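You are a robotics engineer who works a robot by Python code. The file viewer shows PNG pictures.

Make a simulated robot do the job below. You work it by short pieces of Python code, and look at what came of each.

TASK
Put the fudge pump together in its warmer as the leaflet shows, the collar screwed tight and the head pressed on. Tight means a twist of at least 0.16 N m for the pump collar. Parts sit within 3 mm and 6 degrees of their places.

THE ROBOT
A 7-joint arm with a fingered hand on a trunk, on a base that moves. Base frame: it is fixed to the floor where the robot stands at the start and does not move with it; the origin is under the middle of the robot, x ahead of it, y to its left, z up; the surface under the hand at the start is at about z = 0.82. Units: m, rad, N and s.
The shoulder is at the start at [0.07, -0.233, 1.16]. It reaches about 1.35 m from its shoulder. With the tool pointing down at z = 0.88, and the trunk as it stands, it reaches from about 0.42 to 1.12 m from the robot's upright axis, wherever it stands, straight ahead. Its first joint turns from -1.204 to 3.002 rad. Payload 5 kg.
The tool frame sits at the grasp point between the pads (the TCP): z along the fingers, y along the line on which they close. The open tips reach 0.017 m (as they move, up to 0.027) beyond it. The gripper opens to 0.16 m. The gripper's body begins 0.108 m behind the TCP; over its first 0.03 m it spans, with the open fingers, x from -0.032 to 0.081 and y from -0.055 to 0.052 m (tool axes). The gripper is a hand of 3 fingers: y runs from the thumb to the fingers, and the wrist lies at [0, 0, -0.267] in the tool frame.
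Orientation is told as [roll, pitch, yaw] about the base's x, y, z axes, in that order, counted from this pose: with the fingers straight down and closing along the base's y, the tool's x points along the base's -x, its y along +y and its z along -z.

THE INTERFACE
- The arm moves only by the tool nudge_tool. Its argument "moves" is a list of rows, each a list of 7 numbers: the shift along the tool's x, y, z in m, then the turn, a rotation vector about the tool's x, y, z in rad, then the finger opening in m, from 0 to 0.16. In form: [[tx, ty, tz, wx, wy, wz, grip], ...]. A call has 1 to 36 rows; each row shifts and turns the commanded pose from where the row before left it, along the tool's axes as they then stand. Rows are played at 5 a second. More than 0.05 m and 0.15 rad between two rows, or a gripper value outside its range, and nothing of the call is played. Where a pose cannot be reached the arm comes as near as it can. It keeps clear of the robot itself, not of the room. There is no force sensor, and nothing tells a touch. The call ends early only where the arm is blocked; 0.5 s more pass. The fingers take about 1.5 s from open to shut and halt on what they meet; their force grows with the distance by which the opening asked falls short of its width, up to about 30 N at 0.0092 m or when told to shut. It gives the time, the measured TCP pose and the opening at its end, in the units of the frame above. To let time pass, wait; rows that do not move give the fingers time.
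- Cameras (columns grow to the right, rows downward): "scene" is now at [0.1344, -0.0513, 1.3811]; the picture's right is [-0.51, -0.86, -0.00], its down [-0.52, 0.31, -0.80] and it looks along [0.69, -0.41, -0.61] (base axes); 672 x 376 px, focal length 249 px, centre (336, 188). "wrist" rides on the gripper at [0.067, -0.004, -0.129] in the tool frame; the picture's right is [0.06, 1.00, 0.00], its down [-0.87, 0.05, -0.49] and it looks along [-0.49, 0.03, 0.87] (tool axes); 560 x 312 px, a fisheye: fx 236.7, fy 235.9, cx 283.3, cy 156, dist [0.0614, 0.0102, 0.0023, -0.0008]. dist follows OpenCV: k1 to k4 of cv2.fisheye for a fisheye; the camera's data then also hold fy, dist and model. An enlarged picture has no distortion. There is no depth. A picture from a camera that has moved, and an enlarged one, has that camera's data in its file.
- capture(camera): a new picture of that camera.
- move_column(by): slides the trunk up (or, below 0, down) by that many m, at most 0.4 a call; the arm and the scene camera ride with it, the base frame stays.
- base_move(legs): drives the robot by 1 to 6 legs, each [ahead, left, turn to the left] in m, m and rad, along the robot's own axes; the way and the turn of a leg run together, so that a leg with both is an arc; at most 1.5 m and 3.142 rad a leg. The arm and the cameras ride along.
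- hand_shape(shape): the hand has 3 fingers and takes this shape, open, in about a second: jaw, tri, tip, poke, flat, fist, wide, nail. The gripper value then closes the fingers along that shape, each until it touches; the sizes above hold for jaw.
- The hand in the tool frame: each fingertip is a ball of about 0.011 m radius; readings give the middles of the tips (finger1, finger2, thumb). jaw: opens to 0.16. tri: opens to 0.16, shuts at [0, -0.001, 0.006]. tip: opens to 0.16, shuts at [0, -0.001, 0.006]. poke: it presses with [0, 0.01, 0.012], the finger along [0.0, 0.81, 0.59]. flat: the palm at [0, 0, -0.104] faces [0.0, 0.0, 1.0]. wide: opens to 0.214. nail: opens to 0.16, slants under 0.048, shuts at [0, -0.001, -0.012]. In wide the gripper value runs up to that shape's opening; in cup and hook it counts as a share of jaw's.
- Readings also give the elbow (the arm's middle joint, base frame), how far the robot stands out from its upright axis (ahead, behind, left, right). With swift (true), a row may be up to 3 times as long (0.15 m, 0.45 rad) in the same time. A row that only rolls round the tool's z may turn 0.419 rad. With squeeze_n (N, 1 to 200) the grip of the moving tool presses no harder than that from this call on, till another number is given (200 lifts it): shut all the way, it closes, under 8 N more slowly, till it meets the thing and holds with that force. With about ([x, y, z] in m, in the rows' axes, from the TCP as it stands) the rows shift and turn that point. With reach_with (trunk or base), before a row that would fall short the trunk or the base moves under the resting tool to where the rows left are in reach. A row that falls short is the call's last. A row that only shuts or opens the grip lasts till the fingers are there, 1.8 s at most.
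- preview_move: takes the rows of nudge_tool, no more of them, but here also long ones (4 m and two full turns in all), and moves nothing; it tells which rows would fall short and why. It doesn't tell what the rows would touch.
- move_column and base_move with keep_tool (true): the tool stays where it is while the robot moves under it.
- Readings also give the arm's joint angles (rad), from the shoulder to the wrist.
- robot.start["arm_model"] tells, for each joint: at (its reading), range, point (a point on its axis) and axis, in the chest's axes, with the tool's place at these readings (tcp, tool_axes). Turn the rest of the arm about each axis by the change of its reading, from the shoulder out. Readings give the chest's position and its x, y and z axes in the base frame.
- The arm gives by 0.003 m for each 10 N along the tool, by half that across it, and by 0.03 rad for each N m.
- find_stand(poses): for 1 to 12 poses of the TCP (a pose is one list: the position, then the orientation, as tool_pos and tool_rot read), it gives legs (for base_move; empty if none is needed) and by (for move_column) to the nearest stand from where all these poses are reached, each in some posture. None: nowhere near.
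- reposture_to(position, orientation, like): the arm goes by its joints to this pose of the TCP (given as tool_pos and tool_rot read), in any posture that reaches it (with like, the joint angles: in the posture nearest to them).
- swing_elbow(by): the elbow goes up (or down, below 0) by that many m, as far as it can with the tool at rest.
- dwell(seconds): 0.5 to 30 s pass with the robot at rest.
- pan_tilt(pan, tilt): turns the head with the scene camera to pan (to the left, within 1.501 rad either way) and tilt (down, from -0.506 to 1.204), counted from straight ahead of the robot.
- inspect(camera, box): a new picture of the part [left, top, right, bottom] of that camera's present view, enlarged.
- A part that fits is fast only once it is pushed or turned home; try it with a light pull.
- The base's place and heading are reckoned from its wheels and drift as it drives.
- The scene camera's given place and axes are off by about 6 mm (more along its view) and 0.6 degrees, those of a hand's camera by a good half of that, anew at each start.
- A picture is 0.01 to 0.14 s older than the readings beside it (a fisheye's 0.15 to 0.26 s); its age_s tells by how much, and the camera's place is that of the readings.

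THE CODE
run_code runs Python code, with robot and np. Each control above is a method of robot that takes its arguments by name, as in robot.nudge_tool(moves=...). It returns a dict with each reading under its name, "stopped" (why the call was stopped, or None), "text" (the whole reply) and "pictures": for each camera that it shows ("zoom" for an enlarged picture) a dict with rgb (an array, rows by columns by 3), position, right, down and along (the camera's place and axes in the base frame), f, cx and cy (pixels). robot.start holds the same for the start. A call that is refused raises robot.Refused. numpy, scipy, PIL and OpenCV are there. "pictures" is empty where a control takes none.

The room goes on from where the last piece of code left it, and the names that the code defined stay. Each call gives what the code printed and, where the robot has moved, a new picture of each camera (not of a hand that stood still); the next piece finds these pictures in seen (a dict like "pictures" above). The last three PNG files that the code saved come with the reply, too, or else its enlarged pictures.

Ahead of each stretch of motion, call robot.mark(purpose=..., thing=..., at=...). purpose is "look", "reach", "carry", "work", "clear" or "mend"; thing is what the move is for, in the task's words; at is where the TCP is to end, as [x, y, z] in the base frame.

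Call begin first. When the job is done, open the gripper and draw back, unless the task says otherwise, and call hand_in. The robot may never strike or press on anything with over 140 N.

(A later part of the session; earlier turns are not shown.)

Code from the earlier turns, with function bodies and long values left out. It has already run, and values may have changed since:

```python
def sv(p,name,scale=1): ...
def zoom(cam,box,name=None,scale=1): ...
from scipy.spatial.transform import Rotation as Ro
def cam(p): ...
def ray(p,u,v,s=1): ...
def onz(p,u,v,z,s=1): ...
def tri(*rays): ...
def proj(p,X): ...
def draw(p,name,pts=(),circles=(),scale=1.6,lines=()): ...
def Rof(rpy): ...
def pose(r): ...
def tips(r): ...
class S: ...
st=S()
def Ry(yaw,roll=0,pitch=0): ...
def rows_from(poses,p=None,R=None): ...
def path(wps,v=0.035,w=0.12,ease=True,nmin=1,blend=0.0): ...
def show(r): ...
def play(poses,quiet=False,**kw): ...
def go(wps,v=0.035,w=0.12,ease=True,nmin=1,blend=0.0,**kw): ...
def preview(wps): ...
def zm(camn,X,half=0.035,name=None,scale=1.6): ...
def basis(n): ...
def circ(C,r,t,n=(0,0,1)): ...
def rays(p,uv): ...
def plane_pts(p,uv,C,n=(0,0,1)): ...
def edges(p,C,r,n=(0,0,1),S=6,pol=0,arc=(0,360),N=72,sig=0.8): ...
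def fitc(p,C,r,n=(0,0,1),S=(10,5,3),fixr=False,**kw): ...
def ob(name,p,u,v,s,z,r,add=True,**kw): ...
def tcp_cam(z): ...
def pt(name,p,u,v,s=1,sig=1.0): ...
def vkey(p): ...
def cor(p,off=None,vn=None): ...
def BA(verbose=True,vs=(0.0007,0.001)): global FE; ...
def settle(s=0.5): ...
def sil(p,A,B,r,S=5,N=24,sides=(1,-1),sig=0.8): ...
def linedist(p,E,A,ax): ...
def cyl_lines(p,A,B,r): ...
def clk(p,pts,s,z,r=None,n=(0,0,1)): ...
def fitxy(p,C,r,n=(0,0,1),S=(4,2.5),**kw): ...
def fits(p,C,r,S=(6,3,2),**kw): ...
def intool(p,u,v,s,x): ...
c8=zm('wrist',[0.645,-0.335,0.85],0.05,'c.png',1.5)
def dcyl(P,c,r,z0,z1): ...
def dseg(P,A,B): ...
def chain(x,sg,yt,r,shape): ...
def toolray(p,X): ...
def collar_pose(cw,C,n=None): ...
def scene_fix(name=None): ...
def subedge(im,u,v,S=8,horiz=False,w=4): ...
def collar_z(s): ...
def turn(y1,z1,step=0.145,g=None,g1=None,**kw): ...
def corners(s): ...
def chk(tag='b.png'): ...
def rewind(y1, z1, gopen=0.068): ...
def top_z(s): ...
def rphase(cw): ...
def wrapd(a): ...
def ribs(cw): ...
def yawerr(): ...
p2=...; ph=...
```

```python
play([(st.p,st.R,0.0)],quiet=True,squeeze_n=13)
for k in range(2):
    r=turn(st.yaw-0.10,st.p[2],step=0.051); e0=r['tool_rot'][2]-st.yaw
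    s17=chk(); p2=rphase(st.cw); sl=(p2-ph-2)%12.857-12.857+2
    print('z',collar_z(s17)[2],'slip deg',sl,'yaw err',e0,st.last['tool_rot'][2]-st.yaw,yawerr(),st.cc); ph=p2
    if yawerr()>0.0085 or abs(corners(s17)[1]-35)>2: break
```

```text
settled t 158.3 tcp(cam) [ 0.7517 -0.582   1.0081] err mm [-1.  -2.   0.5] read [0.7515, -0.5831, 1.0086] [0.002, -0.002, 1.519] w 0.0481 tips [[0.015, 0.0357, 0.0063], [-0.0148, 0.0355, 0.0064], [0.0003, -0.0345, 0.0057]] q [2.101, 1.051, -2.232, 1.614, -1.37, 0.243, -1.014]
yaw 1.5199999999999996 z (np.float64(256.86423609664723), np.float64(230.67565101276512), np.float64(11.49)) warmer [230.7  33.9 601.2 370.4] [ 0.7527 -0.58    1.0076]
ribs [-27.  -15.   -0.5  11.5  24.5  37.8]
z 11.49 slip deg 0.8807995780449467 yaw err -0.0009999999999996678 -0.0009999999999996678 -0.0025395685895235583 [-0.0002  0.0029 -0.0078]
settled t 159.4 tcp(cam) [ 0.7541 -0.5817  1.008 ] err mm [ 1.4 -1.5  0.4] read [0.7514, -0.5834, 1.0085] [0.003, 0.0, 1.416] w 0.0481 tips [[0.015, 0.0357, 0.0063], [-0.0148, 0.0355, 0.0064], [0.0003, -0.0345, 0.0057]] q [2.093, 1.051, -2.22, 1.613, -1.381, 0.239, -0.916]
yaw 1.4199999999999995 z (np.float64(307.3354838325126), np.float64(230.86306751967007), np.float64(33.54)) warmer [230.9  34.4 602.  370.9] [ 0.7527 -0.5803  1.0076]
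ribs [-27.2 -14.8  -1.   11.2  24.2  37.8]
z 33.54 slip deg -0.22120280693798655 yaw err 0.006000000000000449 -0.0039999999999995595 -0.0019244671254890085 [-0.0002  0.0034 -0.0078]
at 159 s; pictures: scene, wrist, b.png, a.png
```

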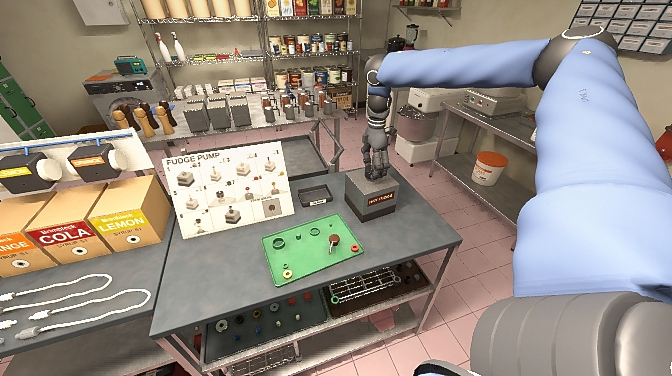

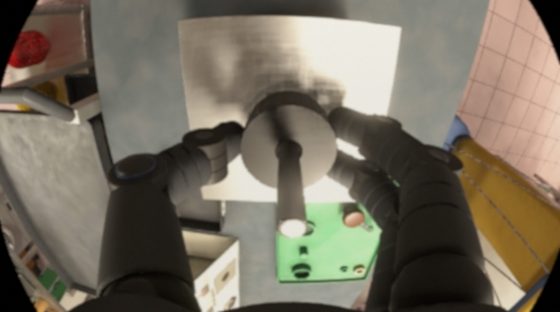

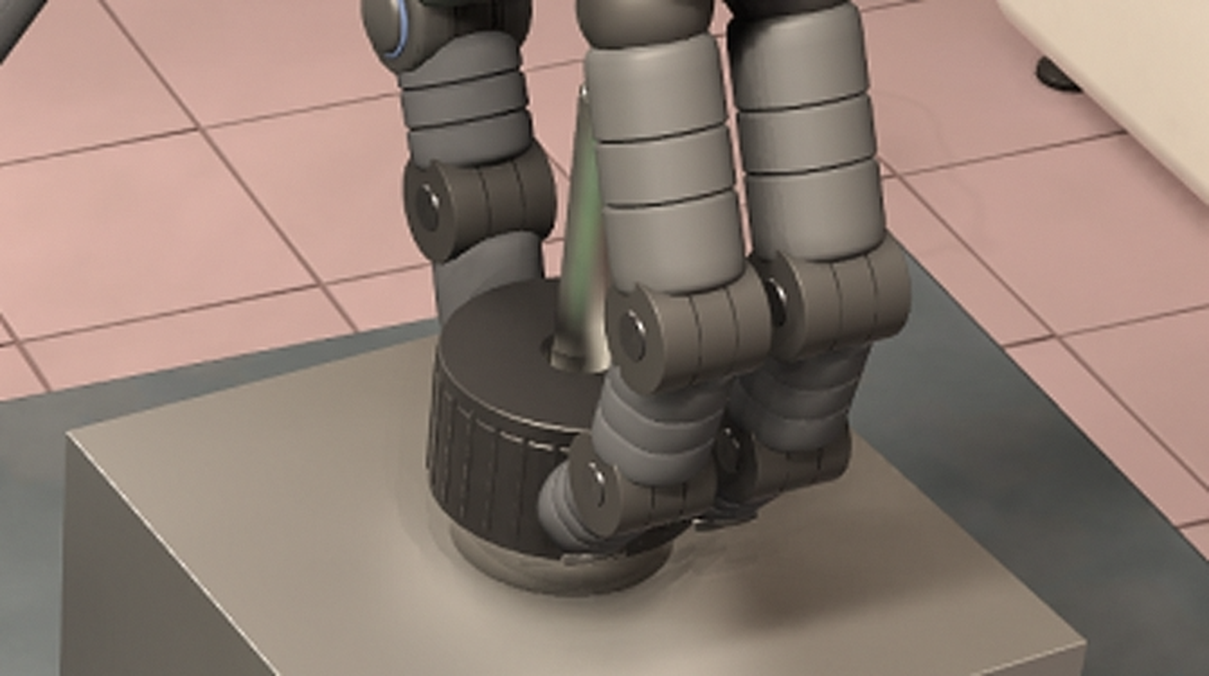

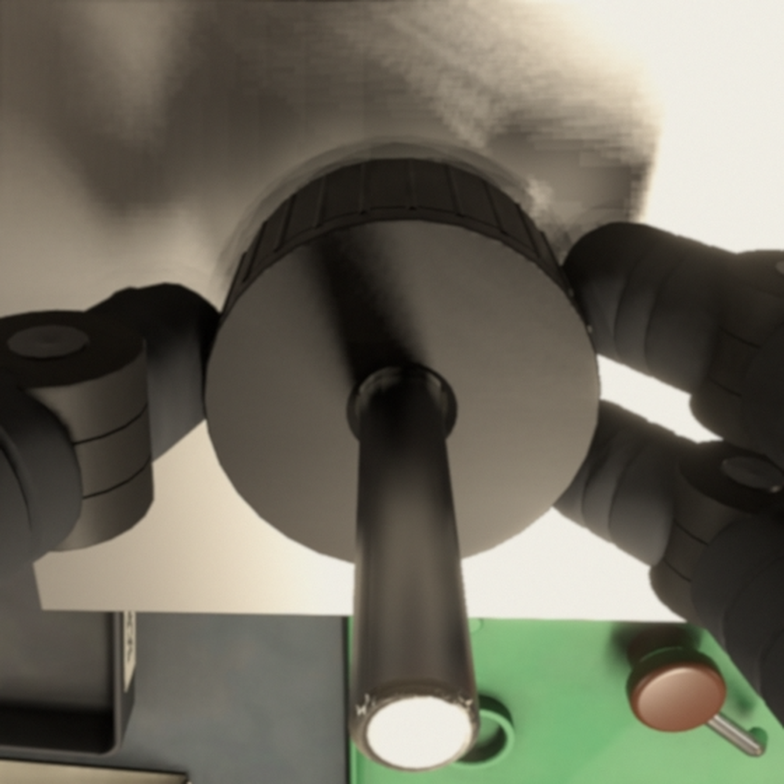

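```python
first=True
for k in range(4):
    r=turn(st.yaw-0.14,st.p[2],step=0.071,**({'squeeze_n':9} if first else {})); first=False; e0=r['tool_rot'][2]-st.yaw
    s17=chk(); p2=rphase(st.cw); sl=(p2-ph-2)%12.857-12.857+2
    print('slip deg of 8.0:',sl,'yaw err',e0,st.last['tool_rot'][2]-st.yaw,yawerr(),st.cc); ph=p2
    if sl<-4 or yawerr()>0.0085 or abs(corners(s17)[1]-35)>2: break
```

```text
settled t 160.5 tcp(cam) [ 0.751  -0.5822  1.0086] err mm [-1.7 -1.6  1. ] read [0.7512, -0.5835, 1.0085] [0.004, 0.003, 1.283] w 0.048 tips [[0.0159, 0.0355, 0.0058], [-0.0148, 0.0355, 0.0064], [0.0012, -0.0356, 0.0047]] q [2.084, 1.056, -2.203, 1.613, -1.389, 0.23, -0.784]
yaw 1.2799999999999994 z (np.float64(311.97209348317665), np.float64(230.64066555086788), np.float64(35.67)) warmer [230.6  34.1 601.6 370.4] [ 0.7527 -0.5806  1.0076]
ribs [-28.2 -15.5  -0.8  11.2  24.2  37.5]
slip deg of 8.0: -0.301470673706703 yaw err 0.0030000000000005578 0.0030000000000005578 0.0036611045142186226 [-0.0001  0.003  -0.0078]
settled t 161.8 tcp(cam) [ 0.7509 -0.5817  1.0087] err mm [-1.7 -0.8  1.1] read [0.751, -0.5838, 1.0084] [0.002, 0.003, 1.139] w 0.048 tips [[0.0147, 0.0351, 0.0061], [-0.0148, 0.0355, 0.0064], [0.0012, -0.0356, 0.0047]] q [2.072, 1.059, -2.185, 1.611, -1.398, 0.223, -0.642]
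yaw 1.1399999999999992 z (np.float64(311.44290906012463), np.float64(230.7389039438738), np.float64(35.4)) warmer [230.7  34.3 601.6 370.4] [ 0.7526 -0.5809  1.0076]
ribs [-28.  -15.2  -1.5  11.2  24.2  37.8]
slip deg of 8.0: -0.037274786594865716 yaw err -0.0009999999999992237 -0.0009999999999992237 -0.0029563966702528185 [ 0.      0.0028 -0.0078]
settled t 163.0 tcp(cam) [ 0.7513 -0.5827  1.0082] err mm [-1.3 -1.5  0.6] read [0.7507, -0.5825, 1.0083] [0.004, 0.0, 0.999] w 0.0481 tips [[0.0147, 0.0351, 0.0061], [-0.0148, 0.0355, 0.0064], [0.0012, -0.0356, 0.0047]] q [2.086, 1.059, -2.199, 1.613, -1.391, 0.232, -0.501]
yaw 0.9999999999999992 z (np.float64(307.17545055457674), np.float64(225.72966803612917), np.float64(35.72)) warmer [225.7  34.3 601.6 365.8] [ 0.7525 -0.5813  1.0076]
ribs [-28.  -15.8  -1.   11.5  24.5  38. ]
slip deg of 8.0: 0.10868023656020398 yaw err -0.0009999999999992237 -0.0009999999999992237 -0.0015072449985905716 [-0.0003  0.0024 -0.0078]
settled t 164.2 tcp(cam) [ 0.7511 -0.5828  1.0083] err mm [-1.2 -1.3  0.7] read [0.7507, -0.5828, 1.0082] [0.006, 0.0, 0.859] w 0.0487 tips [[0.0152, 0.0367, 0.0066], [-0.0148, 0.0355, 0.0064], [0.0003, -0.0356, 0.0045]] q [2.073, 1.063, -2.182, 1.609, -1.4, 0.229, -0.367]
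yaw 0.8599999999999992 z (np.float64(307.19691066884826), np.float64(225.73720314550286), np.float64(35.73)) warmer [225.7  34.3 601.6 365.2] [ 0.7524 -0.5816  1.0076]
ribs [-28.5 -14.8  -1.5  11.2  24.2  37.5]
slip deg of 8.0: -0.12434590869215967 yaw err 0.001000000000000778 -0.0009999999999992237 -0.0008848022461736994 [-0.0003  0.0029 -0.0078]
at 164 s; pictures: scene, wrist, b.png, a.png
```

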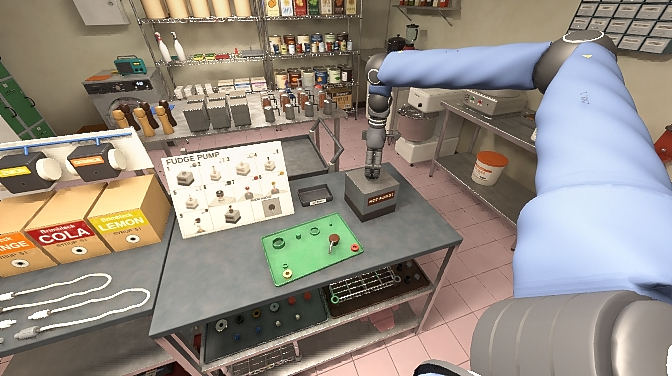

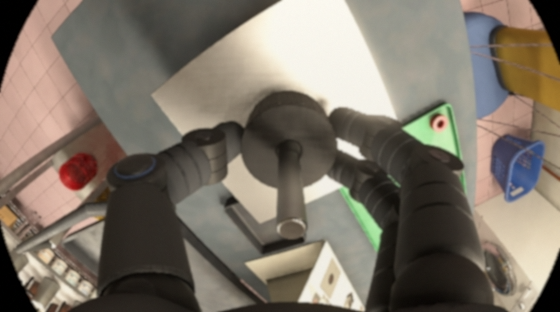

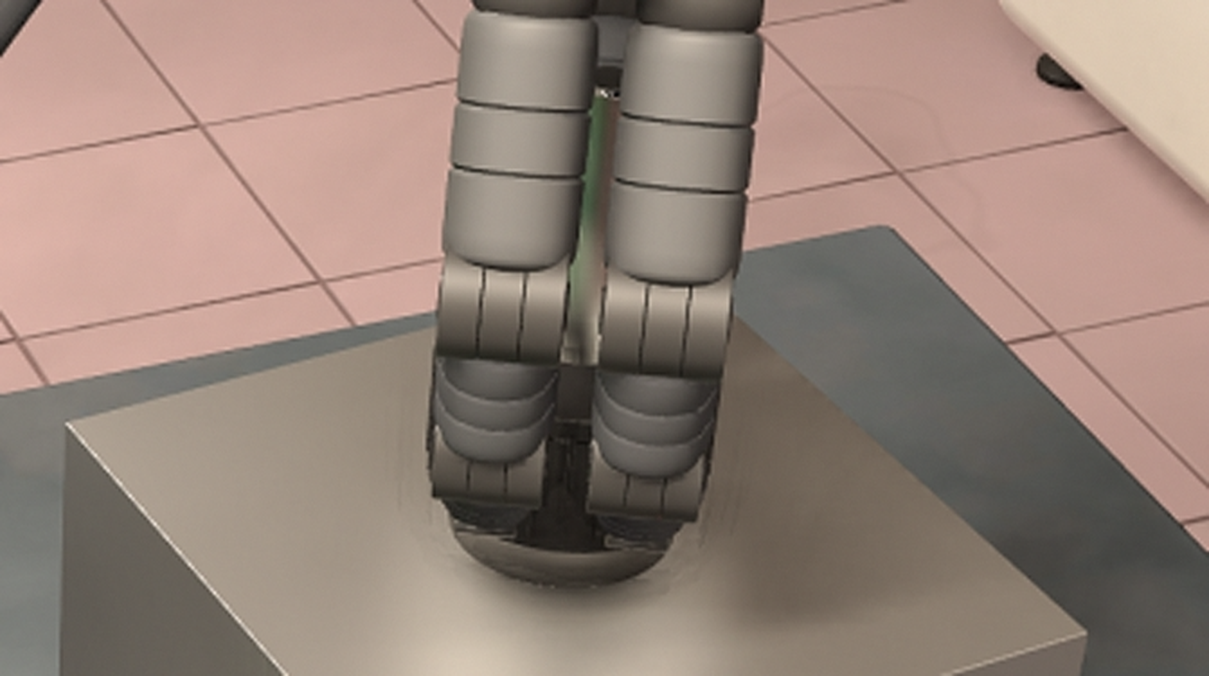

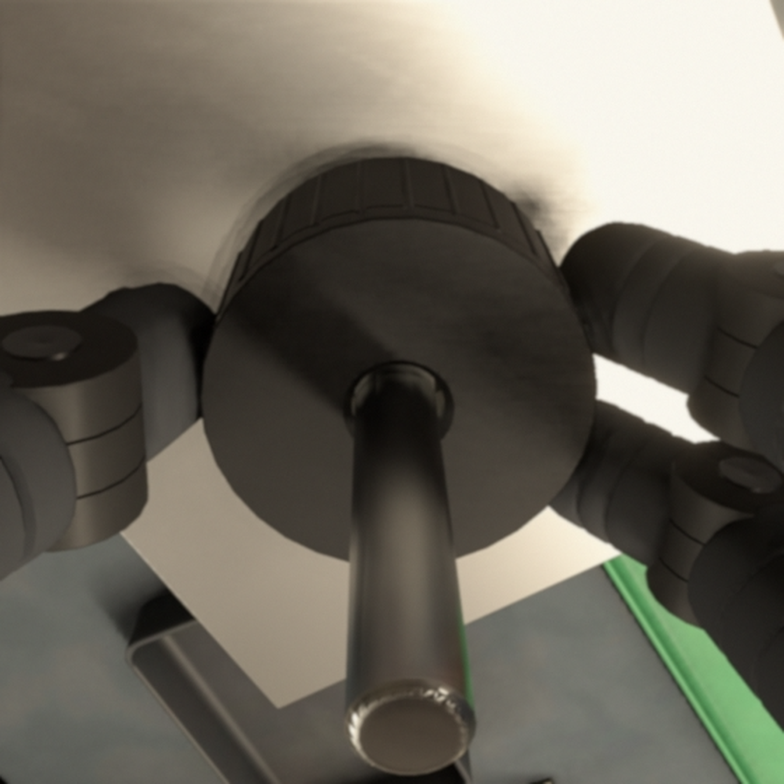

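```python
for k in range(4):
    r=turn(st.yaw-0.36,st.p[2]-0.00015,step=0.121); e0=r['tool_rot'][2]-st.yaw
    s17=chk(); p2=rphase(st.cw); sl=(p2-ph-2)%12.857-12.857+2
    print('slip deg of 20.6:',sl,'yaw err',e0,st.last['tool_rot'][2]-st.yaw,yawerr(),st.cc); ph=p2
    if sl<-1.2 or yawerr()>0.007 or abs(corners(s17)[1]-35)>2: break
```

```text
settled t 165.9 tcp(cam) [ 0.7504 -0.5834  1.0087] err mm [-1.4 -1.2  1.2] read [0.7501, -0.5845, 1.0075] [0.001, 0.0, 0.498] w 0.0487 tips [[0.0152, 0.0367, 0.0066], [-0.0148, 0.0355, 0.0064], [-0.0001, -0.0365, 0.0053]] q [2.065, 1.07, -2.164, 1.613, -1.408, 0.218, -0.005]
yaw 0.4999999999999992 z (np.float64(307.0432201587496), np.float64(223.8999450491132), np.float64(36.47)) warmer [223.9  34.3 601.8 363.8] [ 0.7518 -0.5822  1.0075]
ribs [-27.8 -14.8  -1.   11.5  24.5  38. ]
slip deg of 20.6: 0.35558649574665324 yaw err -0.0019999999999992246 -0.0019999999999992246 -0.0019632228559622916 [-0.0005  0.0028 -0.0078]
settled t 167.3 tcp(cam) [ 0.7502 -0.5836  1.0067] err mm [-0.9 -1.  -0.6] read [0.7489, -0.5841, 1.0061] [0.003, 0.0, 0.145] w 0.0487 tips [[0.0152, 0.0367, 0.0066], [-0.0148, 0.0355, 0.0064], [-0.0001, -0.0359, 0.0054]] q [2.087, 1.065, -2.197, 1.616, -1.391, 0.23, 0.353]
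yaw 0.13999999999999924 z (np.float64(306.0010379522647), np.float64(224.18958411796916), np.float64(35.88)) warmer [224.2  34.9 602.1 364.1] [ 0.751  -0.5826  1.0073]
ribs [-28.5 -16.2  -1.2  10.8  24.   37.2]
slip deg of 20.6: -0.6973089593558388 yaw err 0.003000000000000752 0.005000000000000754 0.0028371093093735463 [-0.0003  0.0028 -0.0078]
settled t 168.7 tcp(cam) [ 0.749  -0.5823  1.0079] err mm [-1.1  0.4  0.8] read [0.7481, -0.584, 1.0078] [0.0, 0.004, -0.202] w 0.049 tips [[0.0148, 0.035, 0.0058], [-0.0148, 0.0355, 0.0064], [-0.0001, -0.0359, 0.0054]] q [2.061, 1.07, -2.164, 1.614, -1.408, 0.216, 0.695]
yaw -0.22000000000000075 z (np.float64(311.387546580204), np.float64(229.26758603942213), np.float64(36.02)) warmer [229.3  35.1 602.1 368.9] [ 0.7502 -0.5827  1.0072]
ribs [-33.5 -22.2  -7.3   4.8  17.5  30.8]
slip deg of 20.6: -5.851681080174107 yaw err 0.016000000000000764 0.018000000000000738 0.017203857540835327 [ 0.0001  0.0028 -0.0078]
at 169 s; pictures: scene, wrist, b.png, a.png
```

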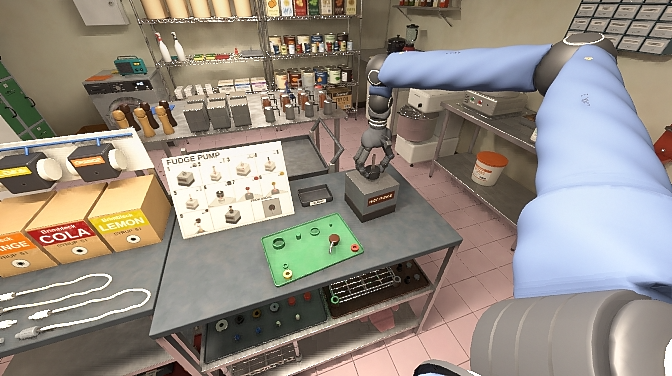

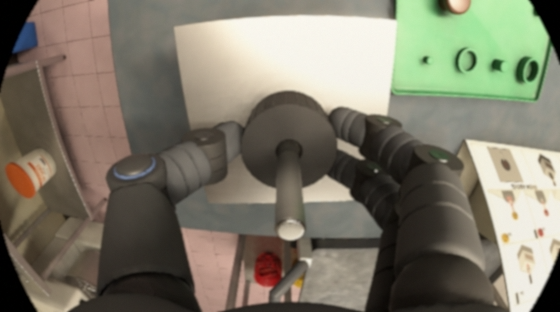

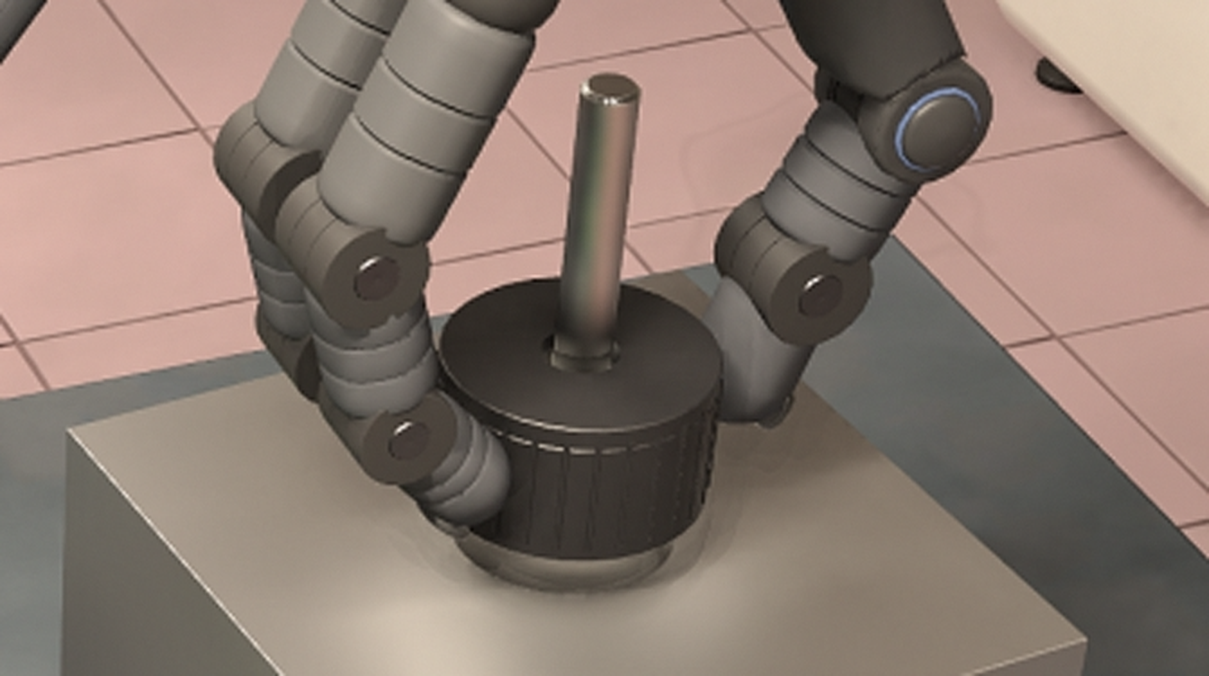

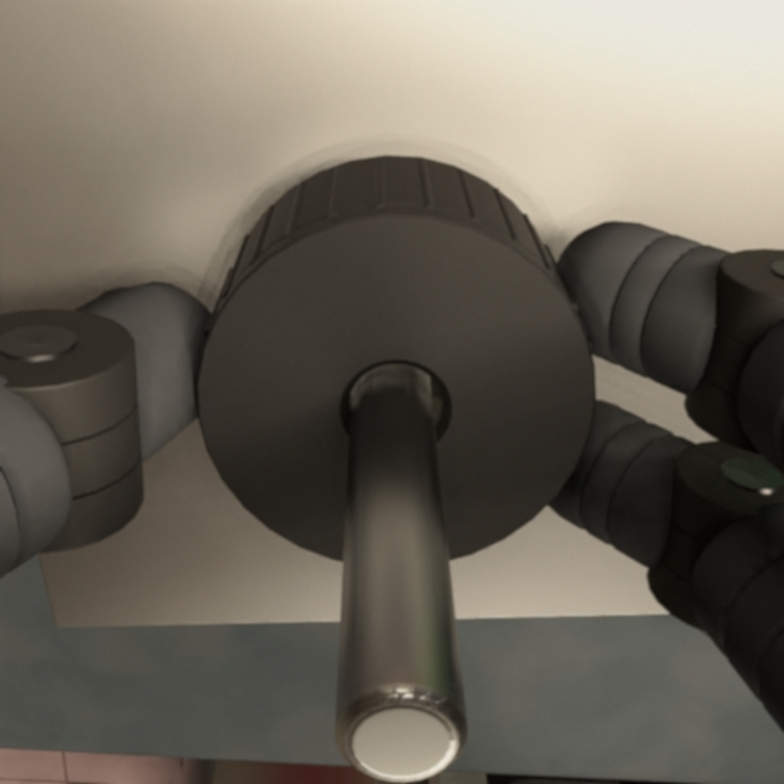

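```python
robot.mark(purpose='clear',thing='pump collar',at=[0.745,-0.575,1.11])
e1=yawerr()
play([(st.p,st.R,0.066)],quiet=True)
s18=chk('c.png'); print('yaw err before/after',e1,yawerr(),'ribs phase change',rphase(st.cw)-ph)
k1_=zm('scene',[0.595,-0.385,0.835],0.045,'a.png',1.8)
k2_=zm('scene',[0.615,-0.15,0.835],0.045,'b.png',1.8)
```

```text
settled t 170.4 tcp(cam) [ 0.7503 -0.5844  1.0073] err mm [ 0.1 -1.7  0.1] read [0.75, -0.5842, 1.0076] [-0.002, 0.002, -0.219] w 0.065 tips [[0.015, 0.0443, 0.0072], [-0.0145, 0.0432, 0.0066], [-0.0001, -0.0442, 0.0047]] q [2.063, 1.07, -2.164, 1.613, -1.408, 0.215, 0.712]
yaw -0.22000000000000075 z (np.float64(310.9266661903538), np.float64(228.7965749251474), np.float64(36.02)) warmer [228.8  34.4 602.2 368.7] [ 0.7502 -0.5827  1.0072]
ribs [-34.5 -23.8  -8.5   3.5  16.2  29.5]
yaw err before/after 0.017203857540835327 5.2707214644748836e-05 ribs phase change -1.3907657970957845
at 170 s; pictures: scene, wrist, c.png, a.png, b.png
```

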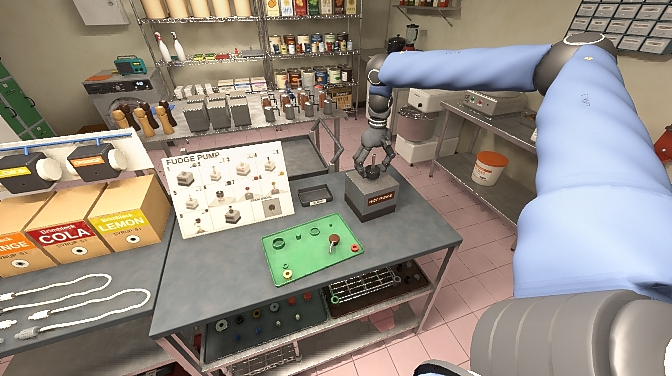

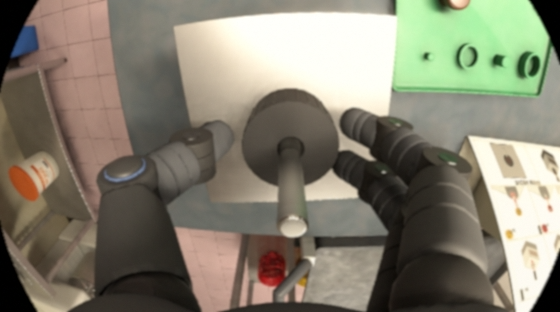

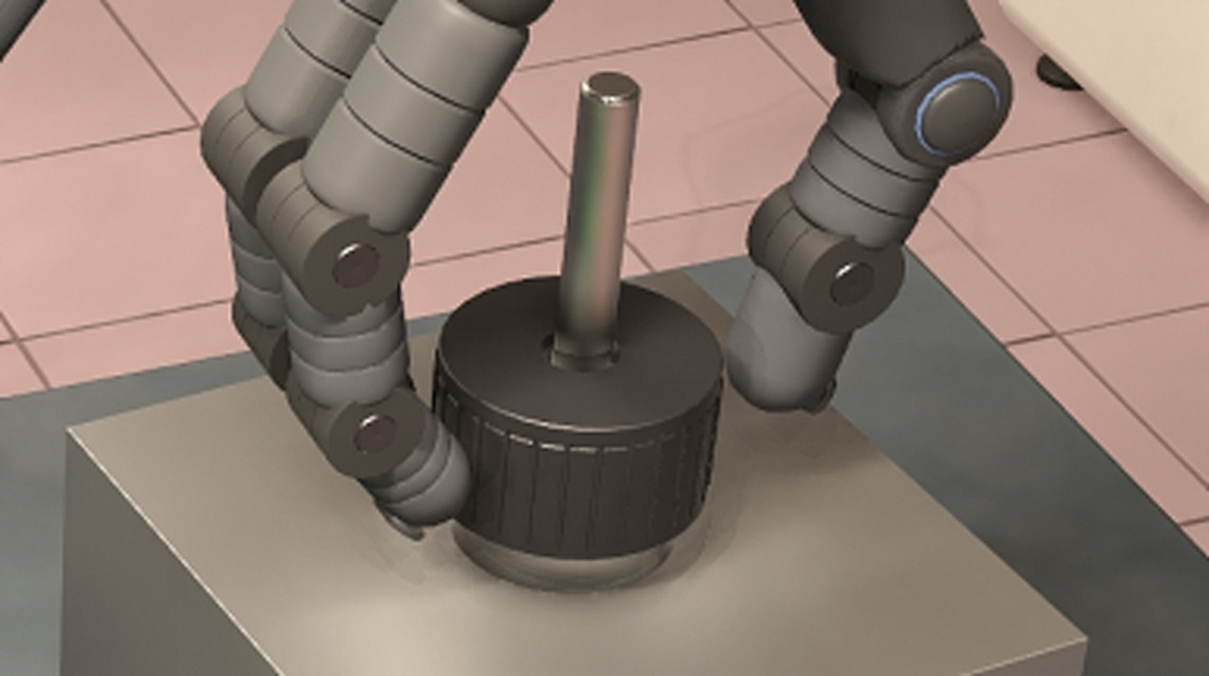

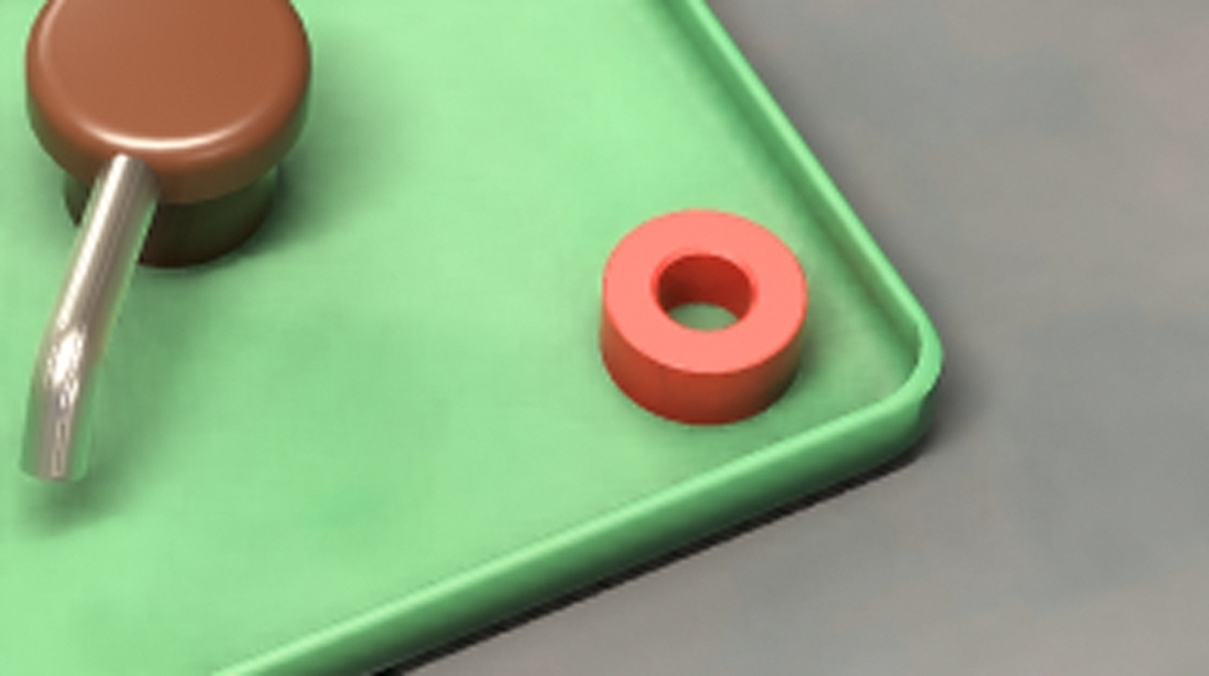

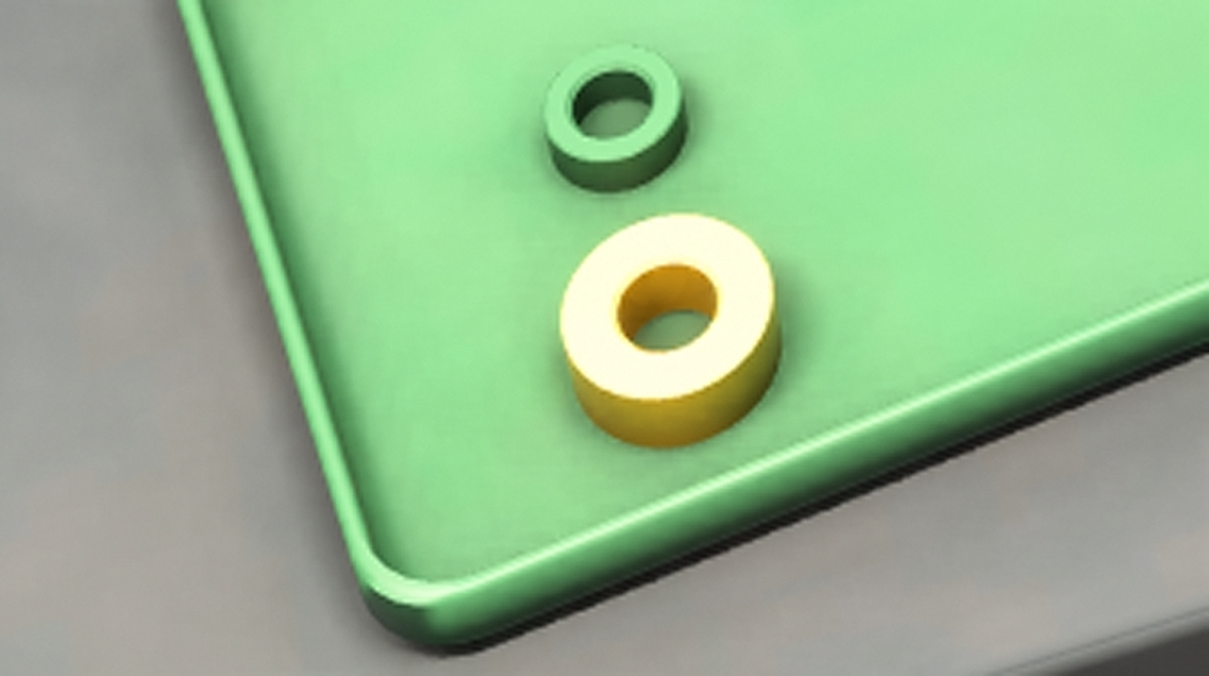

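```python
RED=np.array([0.5885,-0.3962,0.837])
p0=st.p.copy()
ps=path([([p0[0],p0[1],1.075],None,0.062)],v=0.025)[:-1]
sp=(st.p,st.R,st.g); st.p,st.R,st.g=ps[-1]
ps+=path([([p0[0]-0.002,p0[1]+0.002,1.115],None,0.06),([0.66,-0.45,1.09],Ry(-0.15),0.05),([0.592,-0.395,0.97],Ry(-0.1),0.042),([RED[0],RED[1]+0.003,0.878],Ry(-0.1),0.04)],v=0.04,blend=0.7)
st.p,st.R,st.g=sp
robot.mark(purpose='reach',thing='red ring',at=[0.590,-0.385,0.843])
play(ps,quiet=True)
settle(0.6)
c1=zm('wrist',RED+[0,0.01,0],0.06); cw=cor(c1)
fr=fitc(cw,RED,0.0139,S=(14,5,2)); print(fr['C'],fr['r'],fr['rms'],fr['n'],st.Rc.T@(fr['C']-st.pc))
draw(cw,'a.png',circles=[(fr['C'],fr['r'])],scale=1.8)
c2=zm('scene',RED+[0,0.01,0.015],0.06); cs=cor(c2)
T=st.pc+np.array(st.last['fingertips'])@st.Rc.T
draw(cs,'b.png',pts=T,circles=[(fr['C'],fr['r'])]+[(t,0.011,t-c2['position']) for t in T],scale=1.8)
```

```text
settled t 175.6 tcp(cam) [ 0.5875 -0.3951  0.8785] err mm [-1.  -1.9  0.5] read [0.5867, -0.3939, 0.8783] [-0.003, 0.001, -0.106] w 0.039 tips [[0.0153, 0.0316, 0.0063], [-0.0151, 0.0295, 0.0073], [-0.0003, -0.0316, 0.005]] q [1.951, 1.066, -2.238, 2.164, -1.203, -0.037, 1.138]
[ 0.5868 -0.3984  0.837 ] 0.013818658746989836 0.3087000080211448 72 [ 0.0003 -0.0032  0.0415]
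at 176 s; pictures: scene, wrist, a.png, b.png
```

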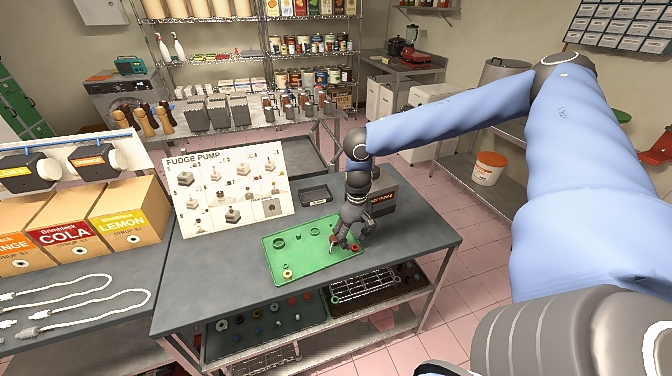

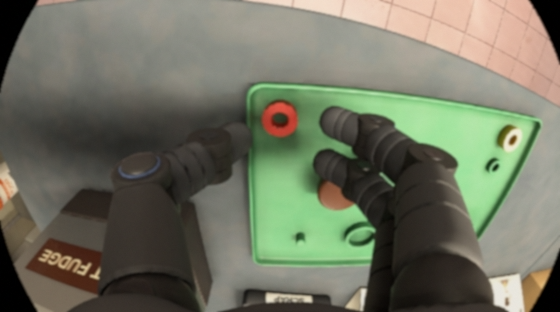

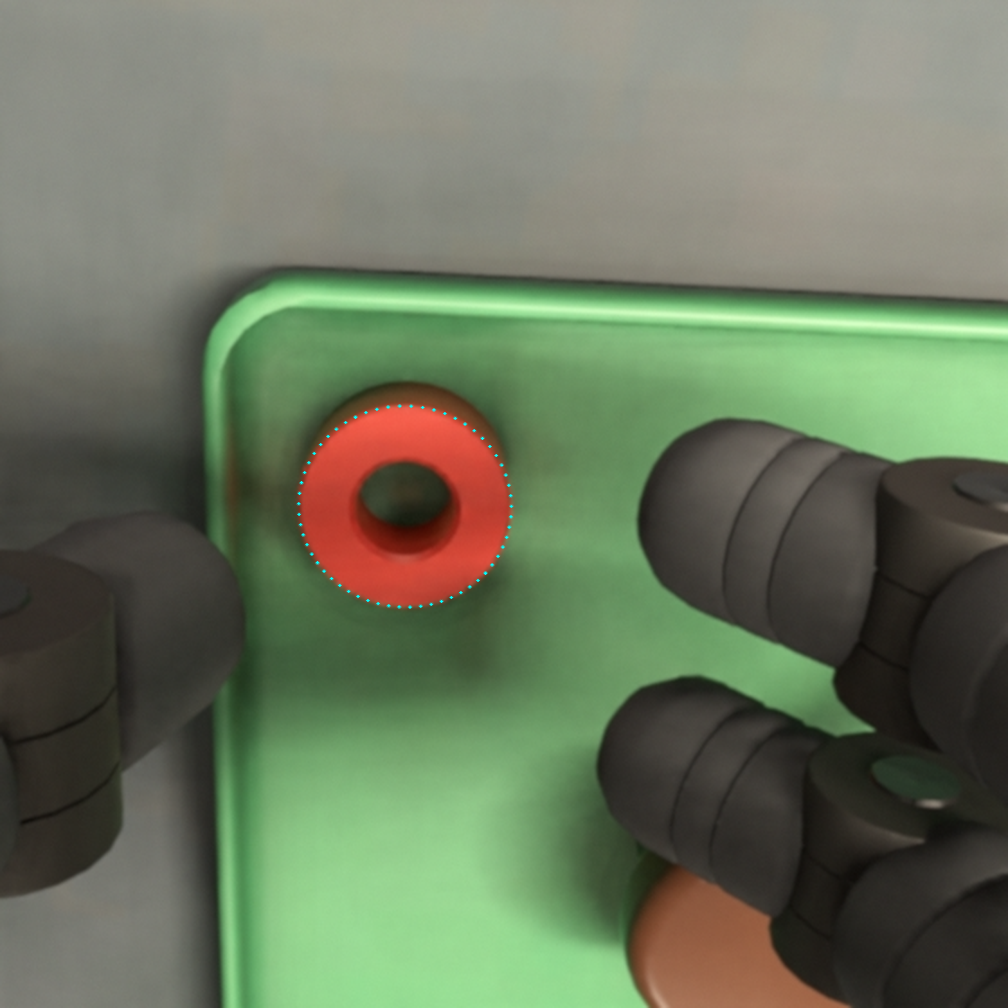

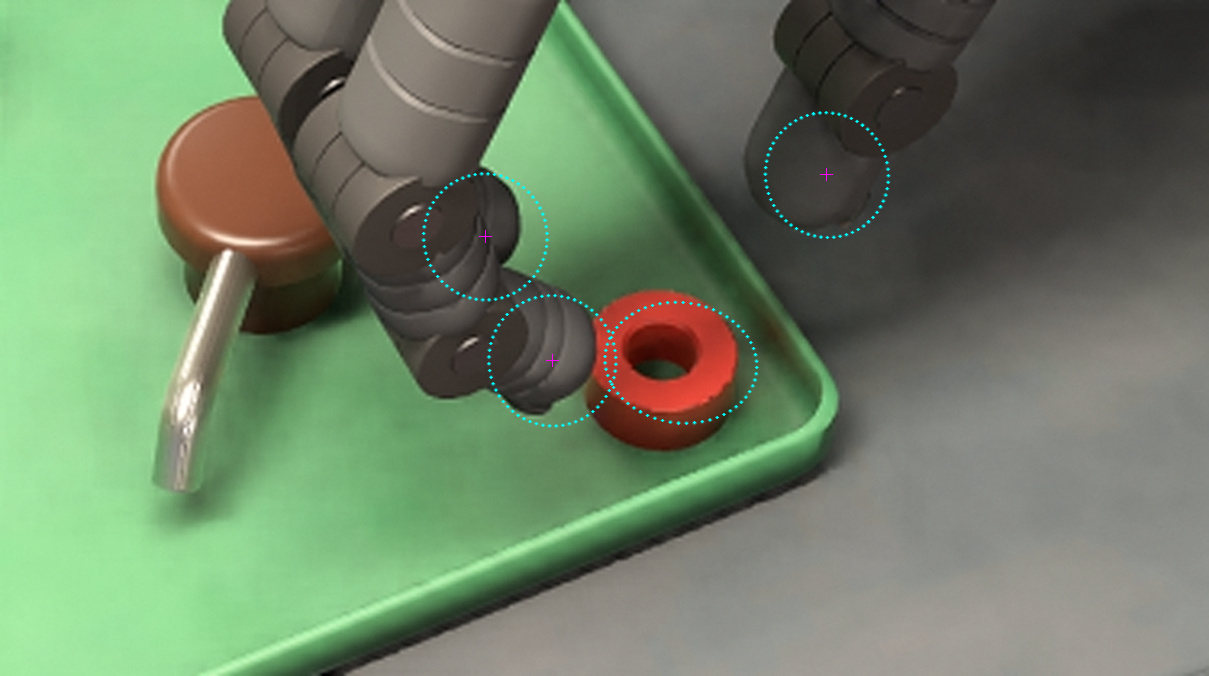

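```python
frs=fitc(cs,onz(cs,661,350,0.837,1.8),0.0138,S=(3,2),arc=(170,400)); dsc=fr['C']-frs['C']; print('scene shift',dsc,frs['r'])
Tt=lambda X:np.round(st.Rc.T@(np.array(X)-fr['C'])*1000,1)
for z in (0.831,0.833,0.835,0.837):
    print(z,'wrist right',[Tt(onz(cw,u,v,z,1.8))[:2] for u,v in ((214,400),(230,950))],'scene right',[Tt(onz(cs,u,v,z,1.8)+dsc)[:2] for u,v in ((806,335),(600,62))])
    print(z,'wrist front',[Tt(onz(cw,u,v,z,1.8))[:2] for u,v in ((400,299),(950,326))],'scene front',[Tt(onz(cs,u,v,z,1.8)+dsc)[:2] for u,v in ((760,444),(300,634))])
print('ring bottom',[ (z,Tt(onz(cs,667,450,z,1.8)+dsc)[:2], np.hypot(*Tt(onz(cs,667,450,z,1.8)+dsc)[:2])) for z in (0.8245,0.8255,0.8265)])
c8c=cor(c8)
print('spout elbow',tri(ray(c8c,660,398,1.5),ray(cs,182,405,1.8)),'tip',tri(ray(c8c,652,372,1.5),ray(cs,178,482,1.8)),'root',tri(ray(c8c,436,396,1.5),ray(cs,233,262,1.8)))
print('head top',tri(ray(c8c,298,408,1.5),ray(cor(k1_),168,50,1.8)))
```

```text
scene shift [-0.004  -0.0016  0.    ] 0.013852883407753197
0.831 wrist right [array([ 11.1, -25.4]), array([-79.1, -23.8])] scene right [array([  3.9, -28.6]), array([-72., -25.])]
0.831 wrist front [array([25.4, -2.1]), array([26.6, 67. ])] scene front [array([22.1, -8.8]), array([24.4, 83.7])]
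0.833 wrist right [array([ 11.7, -25.1]), array([-77.5, -23.5])] scene right [array([  5.3, -27.6]), array([-70.4, -24.1])]
0.833 wrist front [array([25.9, -2.1]), array([27.1, 66.3])] scene front [array([23.5, -8. ]), array([25.7, 84.3])]
0.835 wrist right [array([ 12.3, -24.9]), array([-75.9, -23.2])] scene right [array([  6.7, -26.7]), array([-68.8, -23.2])]
0.835 wrist front [array([26.3, -2.1]), array([27.5, 65.5])] scene front [array([24.8, -7.1]), array([27. , 84.9])]
0.837 wrist right [array([ 12.9, -24.6]), array([-74.2, -23. ])] scene right [array([  8.1, -25.8]), array([-67.2, -22.3])]
0.837 wrist front [array([26.8, -2.1]), array([27.9, 64.7])] scene front [array([26.1, -6.2]), array([28.4, 85.5])]
ring bottom [(0.8245, array([11.9,  4.5]), np.float64(12.72242115322394)), (0.8255, array([12.6,  4.9]), np.float64(13.519245541079576)), (0.8265, array([13.2,  5.3]), np.float64(14.224275025462633))]
spout elbow (array([ 0.613 , -0.3111,  0.8514]), [0.0019, 0.0019]) tip (array([ 0.6075, -0.3066,  0.8391]), [0.0016, 0.0016]) root (array([ 0.6352, -0.3344,  0.853 ]), [0.0019, 0.0019])
head top (array([ 0.6494, -0.3482,  0.8556]), [0.0013, 0.0013])
at 176 s; pictures: none, as the robot has not moved
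```

```python
RED=st.p+st.R@np.array([0.0003,-0.0032,0.0415]); print(RED)
Rg=Ry(1.47); q=RED-Rg@np.array([0,-0.056,0]); q[2]=0.868
go([([0.565,-0.394,0.879],Ry(0.7),0.065),(q,Rg,0.09)],v=0.03,w=0.145,quiet=True)
settle(0.6)
T=st.pc+np.array(st.last['fingertips'])@st.Rc.T
c1=zm('wrist',RED+[0,0,0.01],0.05); cw=cor(c1)
fr=fitc(cw,RED-st.p+st.pc,0.0138,S=(14,5,2),arc=(150,330)); print(fr['C'],fr['r'],fr['rms'],fr['n'],st.Rc.T@(fr['C']-st.pc))
draw(cw,'a.png',pts=T,circles=[(fr['C'],fr['r'])],scale=1.8)
c2=zm('scene',RED+[0,0.0,0.015],0.05); cs=cor(c2)
draw(cs,'b.png',pts=T,circles=[(fr['C'],fr['r'])]+[(t,0.012,t-c2['position']) for t in T],scale=1.8)
```

```text
[ 0.5879 -0.3964  0.8365]
settled t 179.2 tcp(cam) [ 0.5326 -0.3919  0.8677] err mm [ 0.4 -1.1 -0.3] read [0.5304, -0.3922, 0.869] [0.001, -0.006, 1.466] w 0.0898 tips [[0.0154, 0.0545, 0.006], [-0.0149, 0.055, 0.0076], [0.0, -0.0571, 0.005]] q [1.944, 1.133, -2.248, 2.276, -1.213, -0.094, -0.393]
[ 0.5874 -0.3986  0.8362] 0.013838981705737618 0.42487255837841853 65 [ 0.0011 -0.0552  0.0314]
at 179 s; pictures: scene, wrist, a.png, b.png
```

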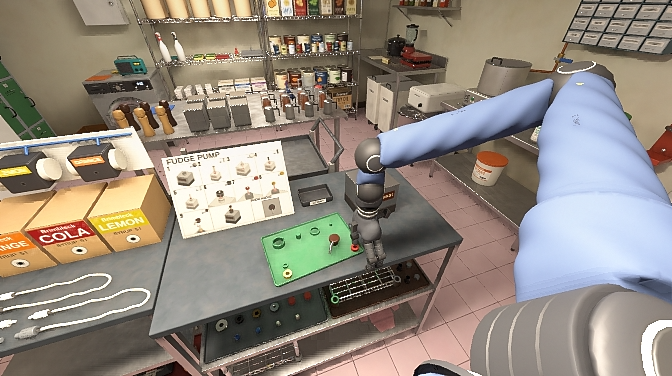

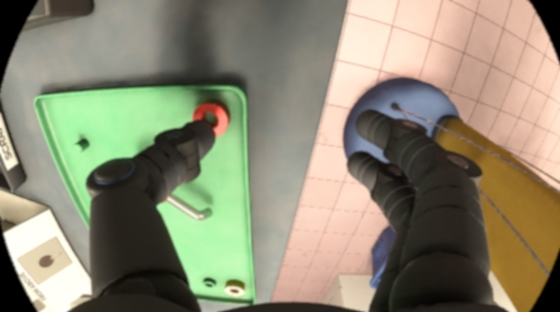

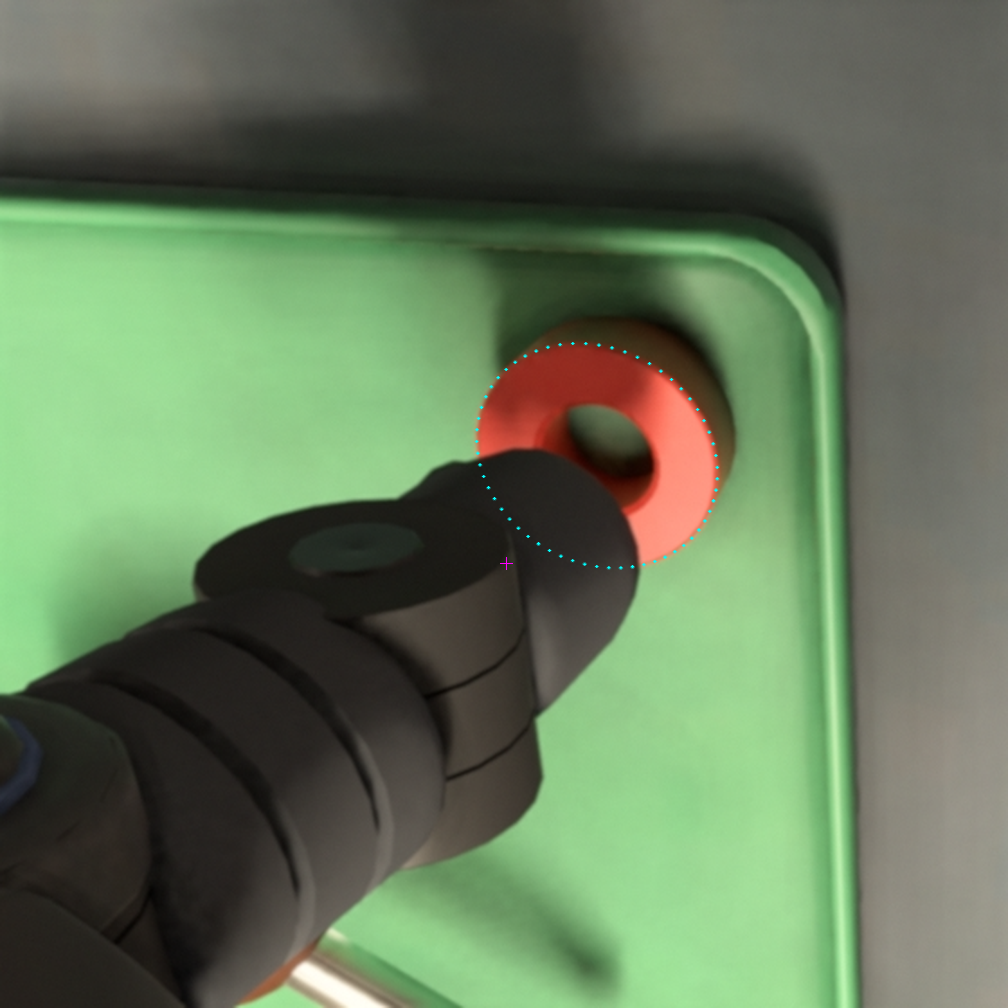

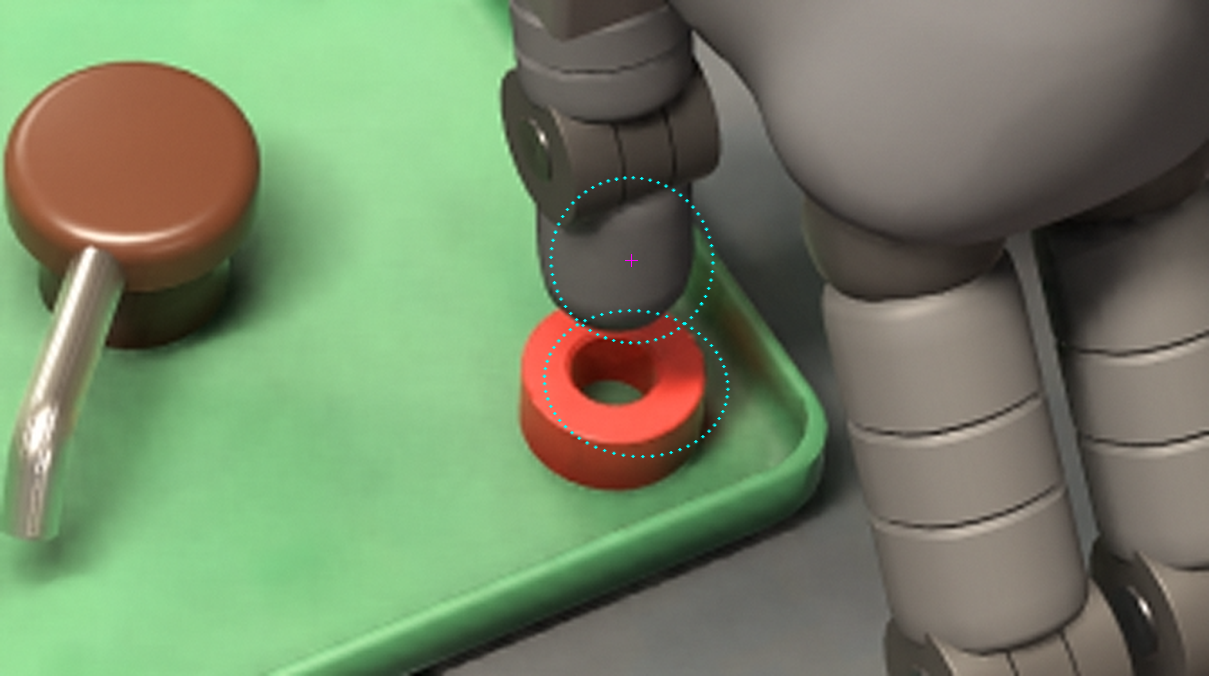

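```python
robot.mark(purpose='work',thing='red ring',at=[0.550,-0.388,0.850])
p1=st.p+st.R@np.array([0.0003,0.0003,0]); dv=st.R@np.array([-0.0052,-0.019,0])
ps=[(p1+[0,0,-dz],st.R,st.g) for dz in (0.007,0.013,0.017,0.019)]
p2_=ps[-1][0]
ps+=[(p2_+dv*a,st.R,st.g) for a in (0.08,0.28,0.52,0.76,0.93,1.0)]
play(ps,quiet=True)
settle(0.5)
T=st.pc+np.array(st.last['fingertips'])@st.Rc.T
c1=zm('wrist',T[2],0.05); cw=cor(c1)
draw(cw,'a.png',pts=T,circles=[(np.array([*T[2][:2],0.8362]),0.0138)],scale=1.6)
c2=zm('scene',RED+[0.01,0.0,0.01],0.05,'b.png',1.6)
```

```text
settled t 182.2 tcp(cam) [ 0.5519 -0.3883  0.8525] err mm [ 0.7 -0.5  3.5] read [0.5522, -0.3886, 0.8524] [-0.017, 0.0, 1.467] w 0.0904 tips [[0.0154, 0.0545, 0.006], [-0.0149, 0.055, 0.0076], [0.0, -0.0571, 0.005]] q [1.843, 1.122, -2.166, 2.231, -1.216, -0.136, -0.415]
at 182 s; pictures: scene, wrist, a.png, b.png
```

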